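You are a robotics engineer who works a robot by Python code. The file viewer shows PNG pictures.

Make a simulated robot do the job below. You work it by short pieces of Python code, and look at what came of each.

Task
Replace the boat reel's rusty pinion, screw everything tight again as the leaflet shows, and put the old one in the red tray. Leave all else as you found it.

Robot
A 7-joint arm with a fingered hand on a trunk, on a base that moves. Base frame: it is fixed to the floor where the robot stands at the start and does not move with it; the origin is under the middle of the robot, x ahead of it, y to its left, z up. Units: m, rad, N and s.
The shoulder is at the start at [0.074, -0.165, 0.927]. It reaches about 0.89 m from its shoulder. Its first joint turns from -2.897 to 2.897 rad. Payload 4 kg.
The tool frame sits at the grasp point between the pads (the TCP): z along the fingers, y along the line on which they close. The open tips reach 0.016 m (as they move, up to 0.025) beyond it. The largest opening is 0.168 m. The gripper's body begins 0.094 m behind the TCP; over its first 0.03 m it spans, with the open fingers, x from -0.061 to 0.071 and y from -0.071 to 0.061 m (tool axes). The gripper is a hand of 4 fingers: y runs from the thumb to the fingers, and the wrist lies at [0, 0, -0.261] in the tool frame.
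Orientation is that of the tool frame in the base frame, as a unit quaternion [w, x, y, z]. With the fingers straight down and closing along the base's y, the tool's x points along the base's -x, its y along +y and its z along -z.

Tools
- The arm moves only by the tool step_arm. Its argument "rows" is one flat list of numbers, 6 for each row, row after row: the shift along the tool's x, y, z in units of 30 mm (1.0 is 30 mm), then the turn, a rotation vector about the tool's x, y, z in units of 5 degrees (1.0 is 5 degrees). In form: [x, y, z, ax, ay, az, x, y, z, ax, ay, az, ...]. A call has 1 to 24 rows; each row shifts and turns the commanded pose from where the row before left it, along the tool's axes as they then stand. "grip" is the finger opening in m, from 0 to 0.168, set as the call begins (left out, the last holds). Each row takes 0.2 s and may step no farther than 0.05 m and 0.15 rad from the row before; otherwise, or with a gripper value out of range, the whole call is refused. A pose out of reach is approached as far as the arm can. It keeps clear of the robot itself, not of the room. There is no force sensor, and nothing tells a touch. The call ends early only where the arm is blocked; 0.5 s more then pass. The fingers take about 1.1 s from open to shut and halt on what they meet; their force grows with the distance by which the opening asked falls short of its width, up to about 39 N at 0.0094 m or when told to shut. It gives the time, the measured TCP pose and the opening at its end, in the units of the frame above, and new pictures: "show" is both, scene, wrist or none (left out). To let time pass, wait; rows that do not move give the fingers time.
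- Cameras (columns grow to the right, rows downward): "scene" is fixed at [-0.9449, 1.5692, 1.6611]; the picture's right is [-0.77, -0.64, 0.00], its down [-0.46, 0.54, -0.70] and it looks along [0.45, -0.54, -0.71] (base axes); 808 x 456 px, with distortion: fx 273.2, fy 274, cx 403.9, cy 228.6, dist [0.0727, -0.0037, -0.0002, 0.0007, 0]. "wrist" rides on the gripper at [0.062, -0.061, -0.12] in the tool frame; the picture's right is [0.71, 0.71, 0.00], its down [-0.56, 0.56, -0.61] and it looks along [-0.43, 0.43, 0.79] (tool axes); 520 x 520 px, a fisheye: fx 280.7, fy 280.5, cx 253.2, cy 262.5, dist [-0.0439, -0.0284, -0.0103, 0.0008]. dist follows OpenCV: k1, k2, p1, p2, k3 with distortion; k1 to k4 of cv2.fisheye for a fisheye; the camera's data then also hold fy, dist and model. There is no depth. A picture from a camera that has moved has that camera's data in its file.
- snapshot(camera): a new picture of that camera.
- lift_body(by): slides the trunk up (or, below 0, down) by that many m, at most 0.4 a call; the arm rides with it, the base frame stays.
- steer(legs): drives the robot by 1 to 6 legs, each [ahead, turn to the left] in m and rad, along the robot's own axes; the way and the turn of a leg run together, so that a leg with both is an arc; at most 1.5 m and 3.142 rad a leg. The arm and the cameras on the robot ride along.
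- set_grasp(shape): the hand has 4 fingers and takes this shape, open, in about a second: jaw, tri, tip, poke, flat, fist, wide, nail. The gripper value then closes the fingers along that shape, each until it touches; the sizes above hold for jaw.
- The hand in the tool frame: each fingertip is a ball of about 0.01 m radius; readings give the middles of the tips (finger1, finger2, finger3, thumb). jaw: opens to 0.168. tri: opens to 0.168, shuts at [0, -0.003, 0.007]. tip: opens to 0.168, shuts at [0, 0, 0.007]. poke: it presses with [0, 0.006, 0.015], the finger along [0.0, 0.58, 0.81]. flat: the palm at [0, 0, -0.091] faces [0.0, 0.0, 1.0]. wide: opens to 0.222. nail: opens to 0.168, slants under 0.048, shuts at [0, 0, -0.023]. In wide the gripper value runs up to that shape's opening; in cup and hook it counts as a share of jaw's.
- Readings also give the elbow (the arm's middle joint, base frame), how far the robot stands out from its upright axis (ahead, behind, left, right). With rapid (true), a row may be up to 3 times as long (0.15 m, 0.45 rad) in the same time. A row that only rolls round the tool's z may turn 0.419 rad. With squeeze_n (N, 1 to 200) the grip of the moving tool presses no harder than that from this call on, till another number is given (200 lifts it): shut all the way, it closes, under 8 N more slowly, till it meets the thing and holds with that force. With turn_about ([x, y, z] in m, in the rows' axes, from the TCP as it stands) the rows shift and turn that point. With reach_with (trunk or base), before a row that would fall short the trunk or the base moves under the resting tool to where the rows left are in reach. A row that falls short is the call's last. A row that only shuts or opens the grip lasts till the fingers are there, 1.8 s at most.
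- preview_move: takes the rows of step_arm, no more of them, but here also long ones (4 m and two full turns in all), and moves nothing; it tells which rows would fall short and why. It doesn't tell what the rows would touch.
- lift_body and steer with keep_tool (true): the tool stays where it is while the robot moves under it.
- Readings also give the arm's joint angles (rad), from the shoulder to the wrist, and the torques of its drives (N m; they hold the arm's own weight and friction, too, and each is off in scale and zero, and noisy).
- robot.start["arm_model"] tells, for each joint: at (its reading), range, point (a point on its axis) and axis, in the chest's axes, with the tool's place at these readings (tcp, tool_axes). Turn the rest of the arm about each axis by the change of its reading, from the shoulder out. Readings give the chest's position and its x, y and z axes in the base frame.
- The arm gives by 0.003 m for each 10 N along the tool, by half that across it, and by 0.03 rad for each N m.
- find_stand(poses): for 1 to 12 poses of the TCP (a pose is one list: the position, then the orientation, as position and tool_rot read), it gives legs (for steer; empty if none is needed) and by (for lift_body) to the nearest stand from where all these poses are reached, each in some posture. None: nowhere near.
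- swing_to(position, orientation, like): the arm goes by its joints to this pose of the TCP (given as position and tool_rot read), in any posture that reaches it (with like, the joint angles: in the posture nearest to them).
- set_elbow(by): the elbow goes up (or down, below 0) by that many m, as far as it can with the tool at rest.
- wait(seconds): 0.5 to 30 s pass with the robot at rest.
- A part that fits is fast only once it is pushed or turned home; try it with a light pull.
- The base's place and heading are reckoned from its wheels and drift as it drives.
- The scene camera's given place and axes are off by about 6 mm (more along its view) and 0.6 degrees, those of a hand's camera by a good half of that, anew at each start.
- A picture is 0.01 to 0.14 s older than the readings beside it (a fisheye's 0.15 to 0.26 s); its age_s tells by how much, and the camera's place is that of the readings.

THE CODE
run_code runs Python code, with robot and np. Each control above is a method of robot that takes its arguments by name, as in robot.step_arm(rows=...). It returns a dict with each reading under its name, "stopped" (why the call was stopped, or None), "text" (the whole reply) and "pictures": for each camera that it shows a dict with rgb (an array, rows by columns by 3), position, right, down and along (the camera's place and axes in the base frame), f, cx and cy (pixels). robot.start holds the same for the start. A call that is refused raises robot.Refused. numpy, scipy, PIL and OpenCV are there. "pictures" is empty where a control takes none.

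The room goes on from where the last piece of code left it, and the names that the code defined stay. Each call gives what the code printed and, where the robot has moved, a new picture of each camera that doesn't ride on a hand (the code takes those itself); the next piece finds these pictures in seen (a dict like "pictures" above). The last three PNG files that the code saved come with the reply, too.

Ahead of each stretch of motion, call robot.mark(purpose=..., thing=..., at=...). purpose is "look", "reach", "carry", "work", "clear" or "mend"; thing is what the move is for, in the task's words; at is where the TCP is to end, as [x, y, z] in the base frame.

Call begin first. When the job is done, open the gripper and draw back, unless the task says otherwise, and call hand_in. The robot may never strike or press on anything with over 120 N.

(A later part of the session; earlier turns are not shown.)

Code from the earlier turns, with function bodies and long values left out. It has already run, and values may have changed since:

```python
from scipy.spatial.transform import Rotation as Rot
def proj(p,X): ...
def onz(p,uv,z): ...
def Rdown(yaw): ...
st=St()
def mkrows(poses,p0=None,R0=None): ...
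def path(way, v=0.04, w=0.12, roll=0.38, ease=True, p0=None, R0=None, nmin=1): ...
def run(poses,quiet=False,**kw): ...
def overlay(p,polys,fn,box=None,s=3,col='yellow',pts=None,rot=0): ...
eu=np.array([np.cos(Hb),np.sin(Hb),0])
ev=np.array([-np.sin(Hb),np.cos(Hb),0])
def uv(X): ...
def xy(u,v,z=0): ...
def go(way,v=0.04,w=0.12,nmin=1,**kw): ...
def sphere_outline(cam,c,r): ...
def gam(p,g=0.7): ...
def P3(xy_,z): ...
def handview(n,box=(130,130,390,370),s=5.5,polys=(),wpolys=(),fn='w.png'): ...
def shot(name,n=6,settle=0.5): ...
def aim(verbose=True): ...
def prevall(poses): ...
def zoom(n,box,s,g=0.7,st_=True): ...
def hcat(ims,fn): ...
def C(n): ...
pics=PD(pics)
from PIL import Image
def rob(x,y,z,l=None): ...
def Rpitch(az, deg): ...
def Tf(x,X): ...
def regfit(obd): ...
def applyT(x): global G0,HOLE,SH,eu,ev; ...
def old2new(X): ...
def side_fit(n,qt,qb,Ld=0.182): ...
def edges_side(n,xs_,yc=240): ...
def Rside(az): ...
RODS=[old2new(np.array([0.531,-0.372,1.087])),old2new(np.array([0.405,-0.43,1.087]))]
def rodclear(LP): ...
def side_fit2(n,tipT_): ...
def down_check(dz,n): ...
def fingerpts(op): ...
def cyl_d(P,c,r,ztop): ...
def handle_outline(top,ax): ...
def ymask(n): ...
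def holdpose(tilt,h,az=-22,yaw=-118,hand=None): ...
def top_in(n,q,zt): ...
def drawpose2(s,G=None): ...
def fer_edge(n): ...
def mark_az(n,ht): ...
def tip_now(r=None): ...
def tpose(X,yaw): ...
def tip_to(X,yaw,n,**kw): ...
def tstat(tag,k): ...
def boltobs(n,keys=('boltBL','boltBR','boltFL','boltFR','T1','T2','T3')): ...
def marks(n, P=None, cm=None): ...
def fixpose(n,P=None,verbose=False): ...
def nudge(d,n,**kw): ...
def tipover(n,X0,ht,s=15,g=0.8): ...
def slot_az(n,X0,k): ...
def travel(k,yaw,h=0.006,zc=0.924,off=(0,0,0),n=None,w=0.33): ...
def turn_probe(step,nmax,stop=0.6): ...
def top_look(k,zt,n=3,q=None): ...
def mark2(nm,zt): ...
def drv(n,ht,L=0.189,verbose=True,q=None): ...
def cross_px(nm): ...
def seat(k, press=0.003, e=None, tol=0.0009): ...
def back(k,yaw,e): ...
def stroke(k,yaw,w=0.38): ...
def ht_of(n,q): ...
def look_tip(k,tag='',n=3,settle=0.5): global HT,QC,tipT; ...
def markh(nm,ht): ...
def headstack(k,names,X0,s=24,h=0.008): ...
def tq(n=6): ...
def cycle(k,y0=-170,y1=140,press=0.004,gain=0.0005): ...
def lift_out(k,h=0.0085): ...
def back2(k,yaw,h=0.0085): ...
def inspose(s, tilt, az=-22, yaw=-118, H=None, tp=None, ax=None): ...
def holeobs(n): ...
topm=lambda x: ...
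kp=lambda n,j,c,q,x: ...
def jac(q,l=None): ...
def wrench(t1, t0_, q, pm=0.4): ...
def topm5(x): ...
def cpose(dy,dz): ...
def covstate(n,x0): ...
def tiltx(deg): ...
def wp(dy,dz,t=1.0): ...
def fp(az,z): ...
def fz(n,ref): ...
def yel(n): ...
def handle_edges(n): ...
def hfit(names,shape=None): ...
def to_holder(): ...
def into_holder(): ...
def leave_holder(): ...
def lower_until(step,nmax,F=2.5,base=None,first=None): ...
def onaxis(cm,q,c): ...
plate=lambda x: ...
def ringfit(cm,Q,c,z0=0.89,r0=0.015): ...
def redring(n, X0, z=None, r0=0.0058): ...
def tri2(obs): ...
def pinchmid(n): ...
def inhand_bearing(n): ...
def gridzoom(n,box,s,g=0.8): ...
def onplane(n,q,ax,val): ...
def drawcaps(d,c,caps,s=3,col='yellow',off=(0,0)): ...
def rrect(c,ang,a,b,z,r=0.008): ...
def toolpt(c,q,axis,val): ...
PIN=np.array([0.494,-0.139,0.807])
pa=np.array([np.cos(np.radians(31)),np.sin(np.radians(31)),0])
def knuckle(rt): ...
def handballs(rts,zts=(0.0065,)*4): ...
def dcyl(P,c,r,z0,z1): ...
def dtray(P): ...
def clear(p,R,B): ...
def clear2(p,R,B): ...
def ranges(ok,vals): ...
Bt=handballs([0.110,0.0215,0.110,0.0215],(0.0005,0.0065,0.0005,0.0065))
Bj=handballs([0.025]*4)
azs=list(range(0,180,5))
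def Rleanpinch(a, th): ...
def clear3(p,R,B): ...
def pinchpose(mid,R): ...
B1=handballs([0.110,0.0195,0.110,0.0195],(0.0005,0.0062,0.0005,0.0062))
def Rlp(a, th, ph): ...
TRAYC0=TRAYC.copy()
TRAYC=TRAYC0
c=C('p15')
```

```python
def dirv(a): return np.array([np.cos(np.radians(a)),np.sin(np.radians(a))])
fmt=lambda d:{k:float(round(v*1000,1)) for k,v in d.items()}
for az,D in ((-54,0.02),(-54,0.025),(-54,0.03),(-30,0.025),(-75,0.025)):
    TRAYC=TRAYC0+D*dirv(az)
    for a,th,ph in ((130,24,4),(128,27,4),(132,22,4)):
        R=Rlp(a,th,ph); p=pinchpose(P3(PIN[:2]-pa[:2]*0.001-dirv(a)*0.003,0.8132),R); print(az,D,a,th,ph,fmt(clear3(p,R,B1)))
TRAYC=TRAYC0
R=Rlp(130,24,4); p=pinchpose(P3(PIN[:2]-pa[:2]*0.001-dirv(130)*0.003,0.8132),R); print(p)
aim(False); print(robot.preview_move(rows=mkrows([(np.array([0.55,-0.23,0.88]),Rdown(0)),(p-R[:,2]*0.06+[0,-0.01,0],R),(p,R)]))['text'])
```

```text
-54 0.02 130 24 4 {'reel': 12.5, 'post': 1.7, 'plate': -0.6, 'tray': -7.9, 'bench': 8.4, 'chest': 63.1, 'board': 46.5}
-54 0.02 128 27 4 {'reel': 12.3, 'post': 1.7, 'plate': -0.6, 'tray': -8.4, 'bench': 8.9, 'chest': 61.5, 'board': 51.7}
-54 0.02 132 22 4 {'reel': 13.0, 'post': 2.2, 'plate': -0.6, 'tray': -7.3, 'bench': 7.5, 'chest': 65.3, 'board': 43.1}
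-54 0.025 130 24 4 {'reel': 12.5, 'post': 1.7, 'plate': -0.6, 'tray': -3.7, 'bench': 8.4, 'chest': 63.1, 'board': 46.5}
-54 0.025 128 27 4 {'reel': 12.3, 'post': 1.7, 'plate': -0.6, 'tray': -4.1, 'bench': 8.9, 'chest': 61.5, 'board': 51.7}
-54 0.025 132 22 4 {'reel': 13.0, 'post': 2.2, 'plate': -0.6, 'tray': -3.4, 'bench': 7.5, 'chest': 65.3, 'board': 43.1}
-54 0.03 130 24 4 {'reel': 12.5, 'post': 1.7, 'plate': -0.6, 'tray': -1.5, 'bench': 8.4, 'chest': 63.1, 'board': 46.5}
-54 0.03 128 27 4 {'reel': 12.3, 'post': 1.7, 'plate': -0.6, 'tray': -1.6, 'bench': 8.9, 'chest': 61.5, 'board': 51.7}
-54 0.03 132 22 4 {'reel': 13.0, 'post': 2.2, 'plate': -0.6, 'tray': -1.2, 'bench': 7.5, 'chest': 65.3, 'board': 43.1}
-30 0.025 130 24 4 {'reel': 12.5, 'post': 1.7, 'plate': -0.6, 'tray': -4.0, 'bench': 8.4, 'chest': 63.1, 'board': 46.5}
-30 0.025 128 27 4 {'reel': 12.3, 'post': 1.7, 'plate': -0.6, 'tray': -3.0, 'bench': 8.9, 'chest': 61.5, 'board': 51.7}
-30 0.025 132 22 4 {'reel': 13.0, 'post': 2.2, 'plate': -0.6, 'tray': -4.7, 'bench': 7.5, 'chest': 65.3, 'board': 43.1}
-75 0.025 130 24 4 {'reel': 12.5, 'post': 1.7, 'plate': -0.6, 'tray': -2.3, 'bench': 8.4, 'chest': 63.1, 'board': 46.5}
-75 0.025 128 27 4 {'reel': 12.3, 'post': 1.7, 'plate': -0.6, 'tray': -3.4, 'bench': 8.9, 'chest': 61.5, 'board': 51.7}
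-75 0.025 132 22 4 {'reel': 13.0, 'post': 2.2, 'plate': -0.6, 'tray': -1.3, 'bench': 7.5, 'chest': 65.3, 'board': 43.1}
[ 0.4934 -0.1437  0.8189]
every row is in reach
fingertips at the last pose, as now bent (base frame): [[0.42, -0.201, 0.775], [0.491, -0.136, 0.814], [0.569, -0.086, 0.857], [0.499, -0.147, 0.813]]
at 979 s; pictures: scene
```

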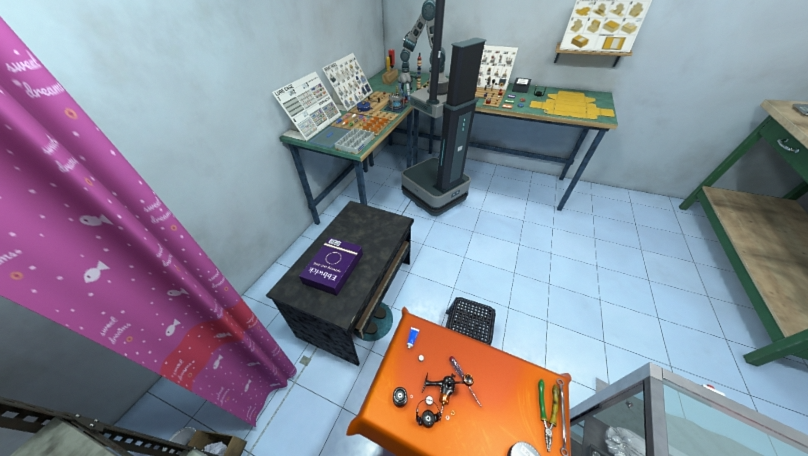

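```python
def best(q,alist,ths=(0,8,16,24,30),phs=(-8,-4,0,4,8),keys=('reel','post','tray','bench','chest','board')):
    out=[]
    for a in alist:
        for th in ths:
            for ph in phs:
                R=Rlp(a,th,ph); mid=np.array(q)
                # lowest height at which both tips clear bench and plate
                p=pinchpose(P3(mid,0.81),R); T=p+B1[[16,48],:3]@R.T; v=T[:,:2]@ev[:2]; u=T[:,:2]@eu[:2]; a_=np.maximum(np.maximum(-0.264-v,0.383-u),0)
                zmin=np.maximum(0.8095,0.805+np.sqrt(np.maximum(0.0095**2-a_**2,0))); dz=(zmin-T[:,2]).max(); p[2]+=dz
                d=clear3(p,R,B1); out.append((min(d[k] for k in keys),0.81+dz,a,th,ph,fmt(d)))
    out.sort(key=lambda r:-(min(r[0],0.004)-0.7*max(r[1]-0.811,0)-r[3]*2e-5)); return out[0]
for s,az in [(0.02,211),(0.03,211),(0.035,211),(0.04,211),(0.03,220),(0.035,220),(0.04,220),(0.04,230),(0.05,230)]:
    q=PIN[:2]+s*dirv(az); b=best(q,range(95,146,5)); print(s,az,np.round(uv(q),3),round(b[0]*1000,1),round(b[1],4),b[2:])
print()
for az,D in ((-9,0.03),(-9,0.035),(-30,0.035),(-54,0.035),(-75,0.035),(-99,0.035),(-99,0.03)):
    TRAYC=TRAYC0+D*dirv(az); b=best(PIN[:2]-0.003*dirv(130),range(120,141,4)); print(az,D,round(b[0]*1000,1),round(b[1],4),b[2:])
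TRAYC=TRAYC0
```

```text
0.02 211 [ 0.411 -0.284] -1.3 0.8122 (110, 30, 8, {'reel': 16.7, 'post': 0.5, 'plate': -0.3, 'tray': -1.3, 'bench': 32.8, 'chest': 24.0, 'board': 61.9})
0.03 211 [ 0.402 -0.286] 5.1 0.8122 (110, 24, 8, {'reel': 23.0, 'post': 5.6, 'plate': 0.1, 'tray': 5.1, 'bench': 45.0, 'chest': 15.3, 'board': 55.9})
0.035 211 [ 0.397 -0.287] 5.5 0.8122 (110, 16, 8, {'reel': 22.4, 'post': 5.5, 'plate': 0.5, 'tray': 7.0, 'bench': 37.5, 'chest': 8.7, 'board': 44.6})
0.04 211 [ 0.392 -0.288] 3.9 0.8111 (125, 16, 4, {'reel': 12.8, 'post': 21.7, 'plate': -0.7, 'tray': 3.9, 'bench': 36.6, 'chest': 22.6, 'board': 51.0})
0.03 220 [ 0.403 -0.29 ] 4.9 0.8109 (105, 30, 4, {'reel': 21.2, 'post': 5.7, 'plate': -0.1, 'tray': 4.9, 'bench': 40.6, 'chest': 15.2, 'board': 65.9})
0.035 220 [ 0.399 -0.292] 4.0 0.8109 (110, 16, -4, {'reel': 18.9, 'post': 4.0, 'plate': -0.1, 'tray': 5.6, 'bench': 36.4, 'chest': 15.2, 'board': 42.9})
0.04 220 [ 0.394 -0.294] 4.8 0.8095 (110, 8, 0, {'reel': 19.6, 'post': 4.8, 'plate': 1.6, 'tray': 6.3, 'bench': 20.3, 'chest': 9.1, 'board': 33.5})
0.04 230 [ 0.397 -0.301] 5.2 0.8095 (100, 8, 0, {'reel': 12.5, 'post': 5.2, 'plate': 5.8, 'tray': 5.5, 'bench': 20.3, 'chest': 6.7, 'board': 31.3})
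0.05 230 [ 0.389 -0.306] 5.6 0.8109 (110, 0, -4, {'reel': 23.2, 'post': 10.5, 'plate': 9.4, 'tray': 5.6, 'bench': 6.3, 'chest': 9.4, 'board': 31.9})

-9 0.03 2.7 0.8131 (128, 30, 4, {'reel': 12.4, 'post': 2.9, 'plate': -0.7, 'tray': 2.7, 'bench': 6.8, 'chest': 61.5, 'board': 56.8})
-9 0.035 4.6 0.8122 (128, 30, 8, {'reel': 13.2, 'post': 4.6, 'plate': -0.3, 'tray': 5.3, 'bench': 7.5, 'chest': 61.2, 'board': 55.1})
-30 0.035 3.2 0.8122 (128, 30, 8, {'reel': 13.2, 'post': 4.6, 'plate': -0.3, 'tray': 3.2, 'bench': 7.5, 'chest': 61.2, 'board': 55.1})
-54 0.035 1.8 0.8122 (136, 8, 8, {'reel': 7.4, 'post': 1.8, 'plate': -0.2, 'tray': 2.7, 'bench': 10.3, 'chest': 69.7, 'board': 16.5})
-75 0.035 4.7 0.8122 (136, 16, 8, {'reel': 13.2, 'post': 4.7, 'plate': -0.2, 'tray': 5.7, 'bench': 5.9, 'chest': 69.3, 'board': 31.0})
-99 0.035 4.7 0.8122 (136, 16, 8, {'reel': 13.2, 'post': 4.7, 'plate': -0.2, 'tray': 7.8, 'bench': 5.9, 'chest': 69.3, 'board': 31.0})
-99 0.03 4.1 0.8122 (136, 16, 8, {'reel': 13.2, 'post': 4.7, 'plate': -0.2, 'tray': 4.1, 'bench': 5.9, 'chest': 69.3, 'board': 31.0})
at 979 s; pictures: none, as the robot has not moved
```

```python
print(RODS)
c=C('p15'); print([np.round(onz(c,q,z),3) for q,z in [((85/2.5,500/2.5),0.82),((140/2.5,480/2.5),0.83)]])
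cand=[n for n in pics if 'last' in pics[n] and np.linalg.norm(C(n)['position'][:2]-[0.53,-0.38])<0.33]
good=[]
for n in cand:
    c=C(n); q=proj(c,np.array([0.53,-0.38,0.95])); 
    if 40<q[0]<480 and 20<q[1]<300: good.append((n,np.round(q)))
print(good[:40])
Image.fromarray(seen['scene']['rgb'][0:140,350:500]).resize((1200,1120),Image.LANCZOS).save('a.png')
```

```text
[array([ 0.5325, -0.366 ,  1.087 ]), array([ 0.4074, -0.4258,  1.087 ])]
[array([ 0.532, -0.378,  0.82 ]), array([ 0.519, -0.342,  0.83 ])]
[('g1', array([182., 298.]))]
at 979 s; pictures: a.png
```

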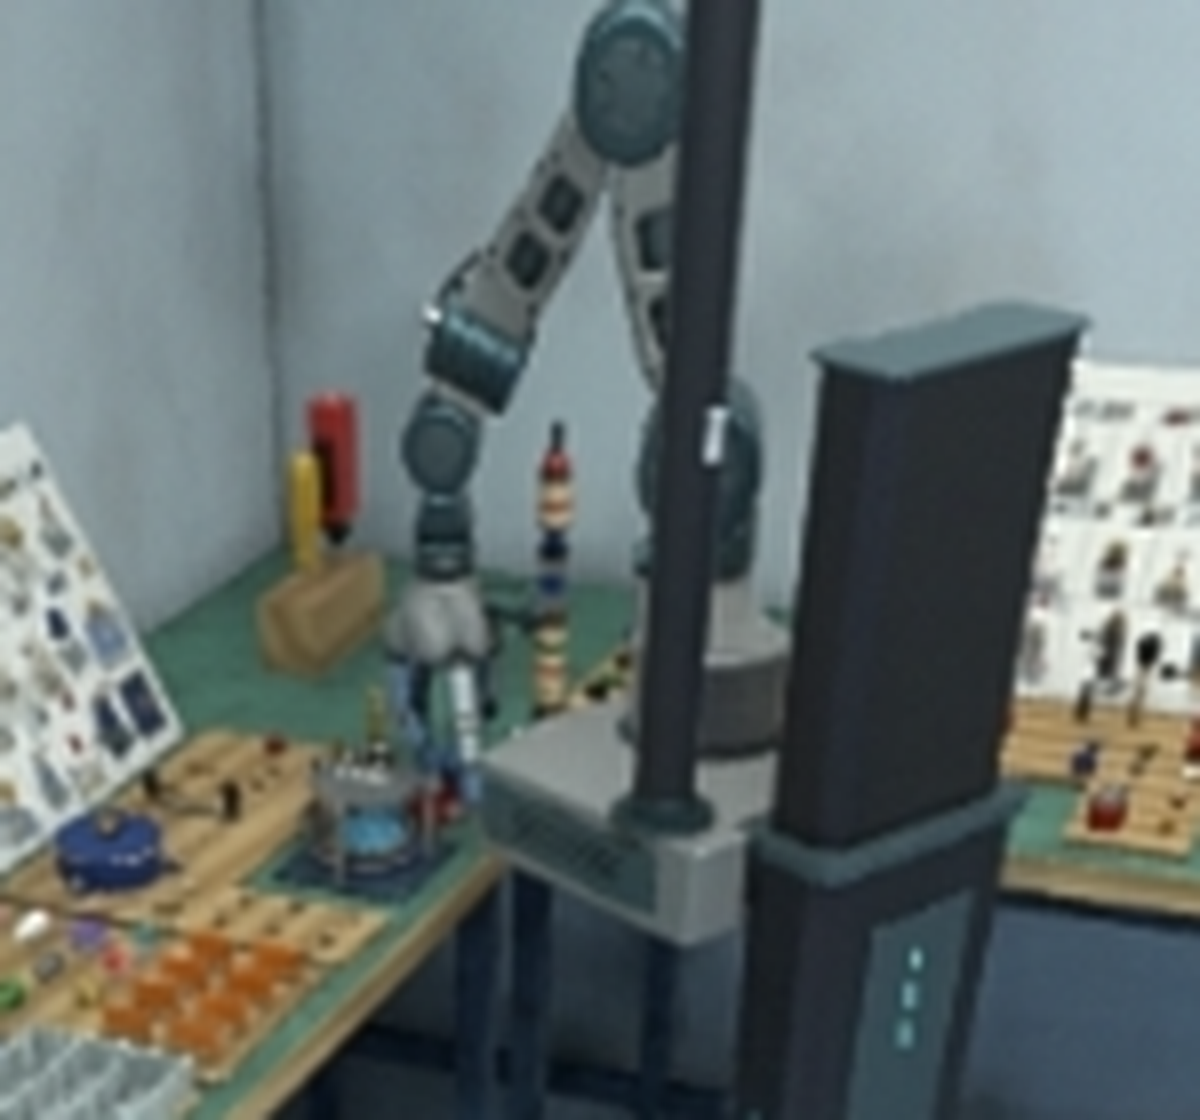

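```python
Rp_=Rlp(56,0,-18); d99=dirv(-99); c0=TRAYC0+0.003*dirv(-9)+np.array([0.001,0.001])
pA=pinchpose(P3(c0+0.012*d99,0.8175),Rp_); pB=pinchpose(P3(c0+0.032*d99,0.8165),Rp_); pC=pinchpose(P3(c0+0.058*d99,0.8165),Rp_)
Bs=handballs([0.103,0.0075,0.102,0.0066],(0.002,0.006,0.003,0.006))
for p_ in (pA,pB): print(np.round(p_,4),fmt(clear3(p_,Rp_,Bs)),np.round(p_+Bs[::16,:3]@Rp_.T,3).tolist())
robot.mark(purpose='mend',thing='red tray, slid aside to reach the fallen rusty pinion',at=[float(x) for x in pC])
aim(False)
r=go([(pA,Rp_)],v=0.012,w=0.1); tb=np.array(r['joint torques'])
r=go([(pB,Rp_)],v=0.005); print(wrench(r['joint torques'],tb,r['joint angles'],pm=0.15)[0], r['fingertips'])
shot('p16',settle=0); zoom('p16',(100,60,460,330),4).save('a.png')
```

```text
[ 0.5344 -0.2135  0.8234] {'reel': 42.3, 'post': 47.8, 'plate': 14.3, 'tray': 13.0, 'bench': 10.3, 'chest': 87.8, 'board': 21.5} [[0.449, -0.156, 0.821], [0.537, -0.209, 0.815], [0.618, -0.271, 0.821], [0.53, -0.22, 0.82]]
[ 0.5312 -0.2333  0.8224] {'reel': 62.3, 'post': 65.9, 'plate': 29.0, 'tray': -4.2, 'bench': 9.3, 'chest': 88.3, 'board': 29.5} [[0.445, -0.176, 0.82], [0.534, -0.229, 0.814], [0.615, -0.291, 0.82], [0.527, -0.24, 0.819]]
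t 979.9 pos [0.5338, -0.213, 0.8238] err mm [-0.6  0.5  0.4] rot err deg [-0.43  0.06 -0.64] grip 0.0 stopped None
t 981.3 pos [0.532, -0.2317, 0.8231] err mm [0.8 1.6 0.7] rot err deg [-0.22 -0.1  -0.49] grip 0.0 stopped None
[ 0.42 -1.99 -5.51  0.12  0.12  0.01] [[0.1021, 0.0001, 0.0032], [0.0002, 0.008, 0.0059], [-0.1013, 0.0, 0.003], [-0.0002, -0.006, 0.0075]]
at 981 s; pictures: scene, a.png
```

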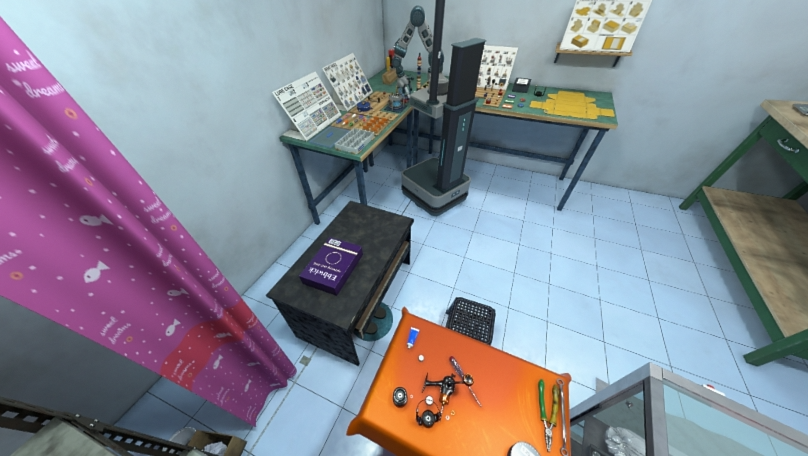

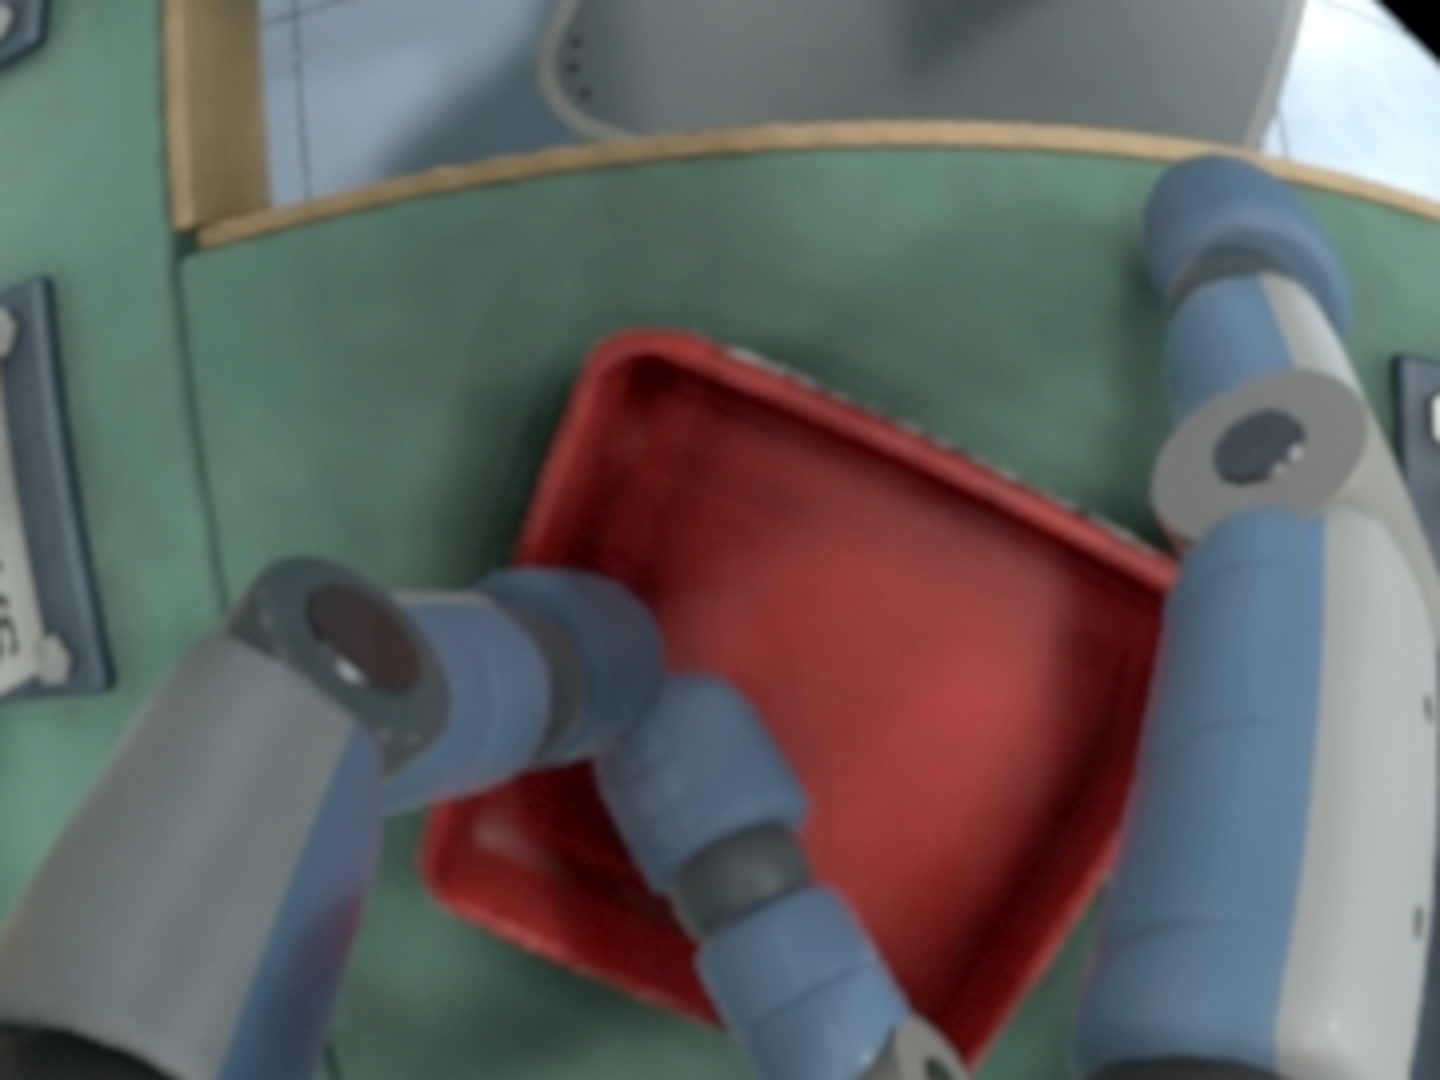

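```python
rim=rrect(TRAYC0,-9,0.0435,0.0455,0.82)
ims=[]
for n in ('p15','p16'):
    c=gam(C(n)); T=np.array(pics[n]['last']['fingertips'])@c['Rt'].T+c['tcp']
    ims.append(overlay(c,[rim,[xy(0.357,v_,0.8) for v_ in np.linspace(-0.45,-0.2,20)],[xy(u_,-0.264,0.805) for u_ in np.linspace(0.383,0.52,10)]]+[sphere_outline(c,t,0.01) for t in T],'t.png',(100,60,480,330),2.6))
hcat(ims,'a.png')
print(st.last['joint torques'],tb)
```

```text
[1.21, 0.3, -13.8, -2.33, 0.42, 0.2, 0.0] [ -0.09  -0.03 -15.47  -2.88   0.26   0.39   0.07]
at 981 s; pictures: t.png, a.png
```

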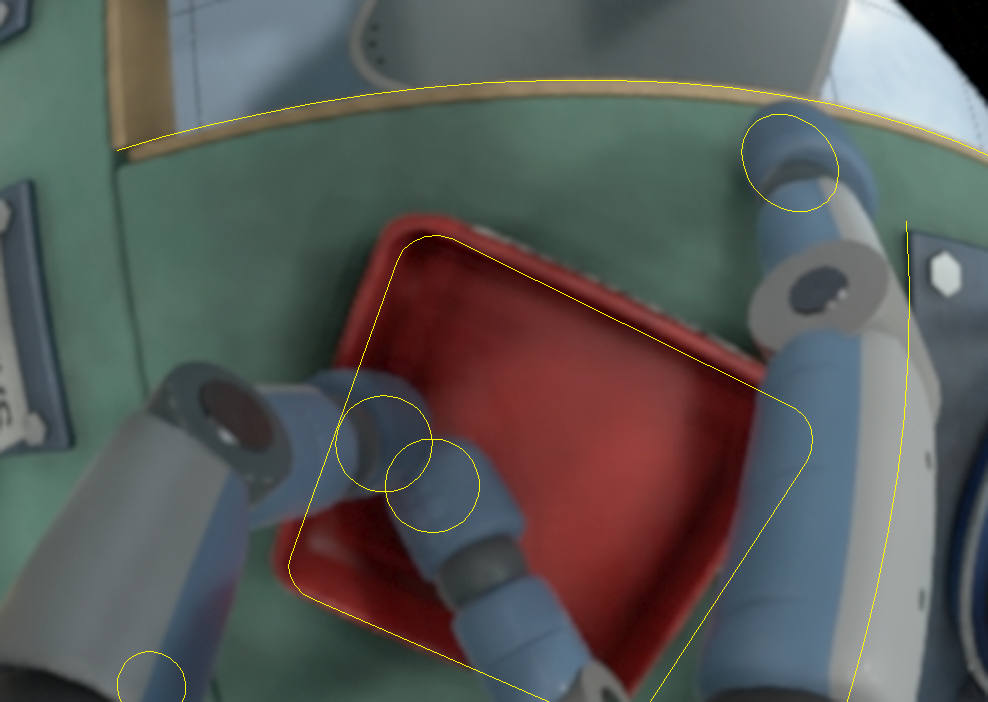

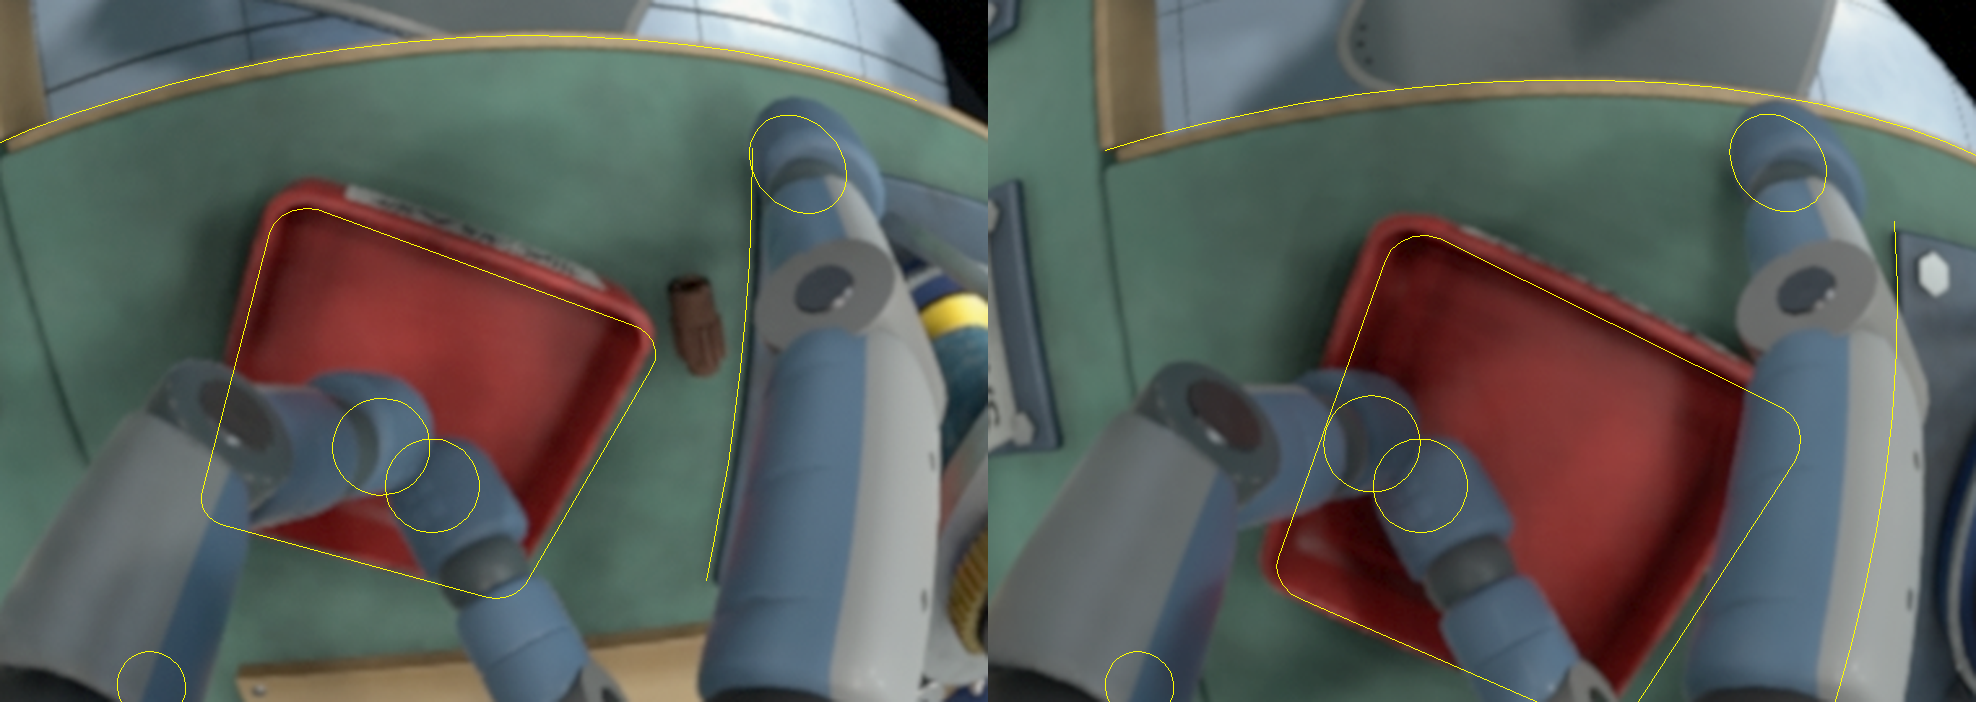

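```python
r=go([(pB+(pC-pB)*6/26,Rp_)],v=0.003); print(wrench(r['joint torques'],tb,r['joint angles'],pm=0.15)[0], r['fingertips'], r['joint torques'])
shot('p17',settle=0.5)
ims=[]
for n in ('p16','p17'):
    c=gam(C(n)); T=np.array(pics[n]['last']['fingertips'])@c['Rt'].T+c['tcp']
    ims.append(overlay(c,[rim,[xy(0.357,v_,0.8) for v_ in np.linspace(-0.45,-0.2,20)],[xy(u_,-0.264,0.805) for u_ in np.linspace(0.383,0.52,10)]]+[sphere_outline(c,t,0.01) for t in T],'t.png',(100,60,480,330),2.6))
import os; os.remove('t.png'); hcat(ims,'a.png')
```

```text
t 982.2 pos [0.5309, -0.2378, 0.8235] err mm [0.6 1.4 1.1] rot err deg [-0.23 -0.11 -0.6 ] grip 0.0 stopped None
[ 0.28 -2.33 -6.16  0.09  0.17  0.02] [[0.1021, 0.0001, 0.0032], [0.0002, 0.008, 0.0059], [-0.1013, 0.0, 0.003], [-0.0002, -0.006, 0.0075]] [1.08, 0.59, -13.46, -2.12, 0.44, 0.28, -0.02]
at 983 s; pictures: scene, a.png
```

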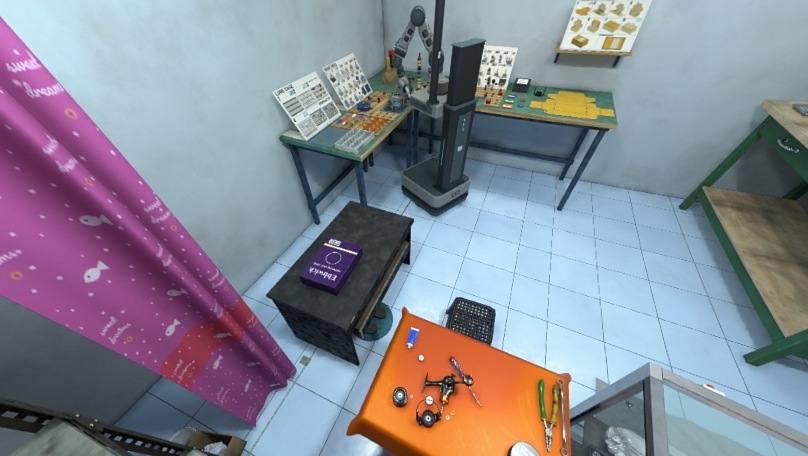

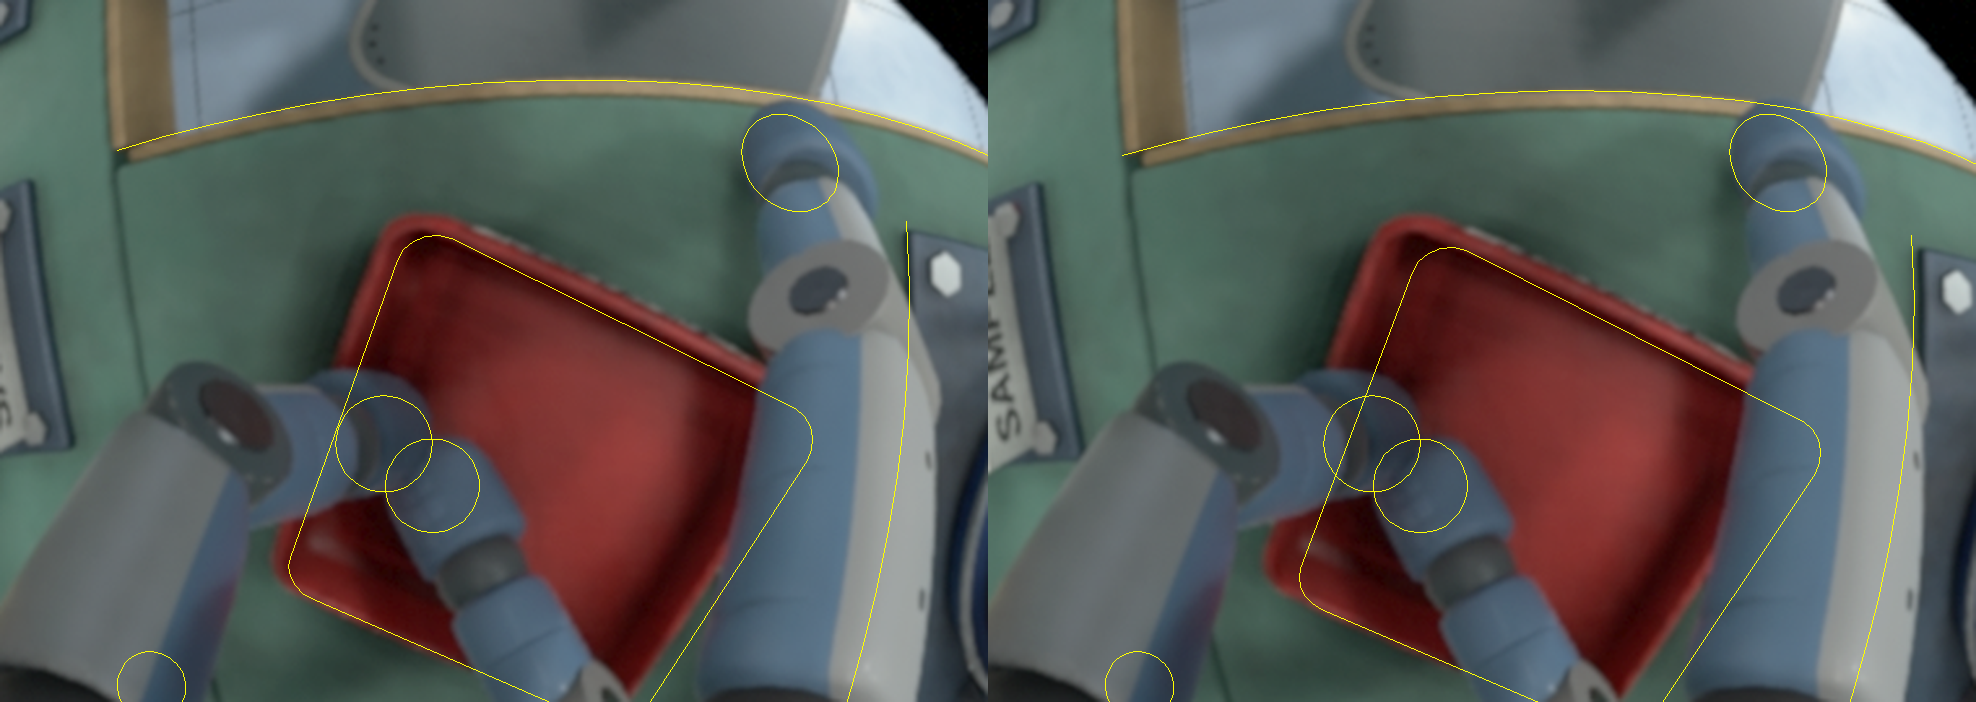

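```python
TRAYC=TRAYC0+0.031*d99+np.array([-0.002,0])
RG=Rlp(135,18,8); midG=P3(PIN[:2]-0.002*dirv(135),0.8124); pG=pinchpose(midG,RG); print(fmt(clear3(pG,RG,B1)))
def bodyballs():
    B=[[0.062,-0.061,-0.125,0.025,9]]
    for z_ in(-0.11,-0.14): B+=[[0.035*np.cos(t),0.035*np.sin(t),z_,0.036,9] for t in np.arange(8)*np.pi/4]
    B+=[[0,0,z_,0.05,9] for z_ in(-0.18,-0.22,-0.26)]
    return np.array(B)
BB=bodyballs()
def clear4(p,R,B):
    d=clear3(p,R,B); P=p+BB[:,:3]@R.T; r=BB[:,3]
    d['rod']=min((dcyl(P,rd_,0.018,0.8,1.09)-r).min() for rd_ in RODS); e=clear(p,R,BB); d['body']=min(e['reel'],e['post'])
    Q=p+B[:,:3]@R.T; d['newpin']=(dcyl(Q,(0.665,-0.205),0.008,0.8,0.835)-B[:,3]).min()
    return d
def pathclear(poses,B):
    ds=[clear4(p,R,B) for p,R in poses]; return {k:float(round(min(d[k] for d in ds)*1000,1)) for k in ds[0]}
for az in (225,250,270,290,315):
    for sl in (0.15,0.3,0.45):
        ps_=[(pG+np.r_[dirv(az)*sl*h,h],RG) for h in np.linspace(0.0,0.04,17)]; d=pathclear(ps_,B1); print(az,sl,{k:d[k] for k in('reel','post','tray','bench','body')})
```

```text
{'reel': 12.9, 'post': 3.9, 'plate': -0.1, 'tray': 4.9, 'bench': 6.4, 'chest': 67.2, 'board': 34.7}
225 0.15 {'reel': 12.9, 'post': 3.9, 'tray': 4.9, 'bench': 6.4, 'body': 25.8}
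225 0.3 {'reel': 12.9, 'post': 3.9, 'tray': 4.9, 'bench': 6.4, 'body': 25.8}
225 0.45 {'reel': 12.9, 'post': 3.9, 'tray': 4.9, 'bench': 6.4, 'body': 25.8}
250 0.15 {'reel': 12.9, 'post': 3.9, 'tray': 4.9, 'bench': 6.4, 'body': 25.8}
250 0.3 {'reel': 12.9, 'post': 3.9, 'tray': 4.9, 'bench': 6.4, 'body': 25.8}
250 0.45 {'reel': 12.9, 'post': 3.9, 'tray': 4.9, 'bench': 6.4, 'body': 25.8}
270 0.15 {'reel': 12.9, 'post': 3.9, 'tray': 4.9, 'bench': 6.4, 'body': 25.8}
270 0.3 {'reel': 12.9, 'post': 3.9, 'tray': 4.9, 'bench': 6.4, 'body': 25.8}
270 0.45 {'reel': 12.9, 'post': 3.9, 'tray': 4.9, 'bench': 6.4, 'body': 25.8}
290 0.15 {'reel': 12.9, 'post': 3.9, 'tray': 4.9, 'bench': 6.4, 'body': 25.8}
290 0.3 {'reel': 12.9, 'post': 3.9, 'tray': 4.9, 'bench': 6.4, 'body': 25.8}
290 0.45 {'reel': 12.9, 'post': 3.9, 'tray': 4.9, 'bench': 6.4, 'body': 25.8}
315 0.15 {'reel': 12.9, 'post': 3.9, 'tray': 4.9, 'bench': 6.4, 'body': 25.8}
315 0.3 {'reel': 12.9, 'post': 3.9, 'tray': 4.9, 'bench': 6.4, 'body': 25.8}
315 0.45 {'reel': 12.9, 'post': 3.9, 'tray': 4.9, 'bench': 6.2, 'body': 25.8}
at 983 s; pictures: none, as the robot has not moved
```

```python
pre=pG+np.r_[dirv(270)*0.3*0.022,0.022]
way=[(pC+[0.001,0.008,0.028],Rp_),(np.array([0.517,-0.212,0.872]),Rlp(75,0,-6)),(np.array([0.503,-0.182,0.876]),Rlp(108,6,2)),(pG+np.r_[dirv(270)*0.3*0.048,0.048],RG),(pre,RG)]
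ps_=path(way,v=0.005,w=0.03,p0=pC,R0=Rp_)
print(pathclear(ps_[5:],B1)); print(clear4(pC,Rp_,Bs))
assert min(pathclear(ps_[7:],B1).values())>3
r=go([(pC,Rp_)],v=0.006)
robot.mark(purpose='mend',thing='rusty pinion that fell on the bench',at=[float(x) for x in pG])
r=go(way[:1],v=0.016,w=0.1,ease=False) if False else None
ps_=path(way,v=0.018,w=0.14); prevall(ps_); print(len(ps_))
run(ps_[:3],quiet=True); r=run(ps_[3:],grip=0.025,squeeze_n=6); st.yaw=45
shot('p18'); print(st.last['fingertips'],st.last['joint angles'])
handview('p18',(130,120,400,390),5,wpolys=[[PIN-pa*0.0125,PIN+pa*0.0125],rrect(TRAYC,-9,0.0435,0.0455,0.82),[xy(u_,-0.264,0.805) for u_ in np.linspace(0.383,0.52,10)]],fn='a.png')
zoom('p18',(0,0,520,520),2.5).save('b.png')
```

```text
{'reel': 19.0, 'post': 9.3, 'plate': 22.4, 'tray': 15.8, 'bench': 12.8, 'chest': 47.5, 'board': 46.5, 'rod': 57.5, 'body': 36.6, 'newpin': 43.3}
{'reel': np.float64(0.08824641654804267), 'post': np.float64(0.09030284623512005), 'plate': np.float64(0.05117474894959408), 'tray': np.float64(0.0002839573323370672), 'bench': np.float64(0.009343380852144464), 'chest': np.float64(0.08889358137729937), 'board': np.float64(0.04070559281705809), 'rod': np.float64(0.050005175685329854), 'body': np.float64(0.07377267852808711), 'newpin': np.float64(0.08776410889373003)}
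t 984.0 pos [0.5255, -0.2582, 0.822] err mm [-1.7  0.8 -0.4] rot err deg [-0.33 -0.06 -0.48] grip 0.0 stopped None
16
t 988.0 pos [0.4946, -0.1475, 0.8403] err mm [-0.   1.4  0.1] rot err deg [-0.47 -0.01 -0.57] grip 0.026 stopped None
[[0.1244, -0.0003, -0.0135], [0.0006, 0.0221, 0.0062], [-0.1229, 0.0005, -0.0119], [0.0006, -0.0222, 0.0061]] [1.281, -2.016, 0.36, 2.407, -0.194, 0.096, -1.726]
at 989 s; pictures: scene, a.png, b.png
```

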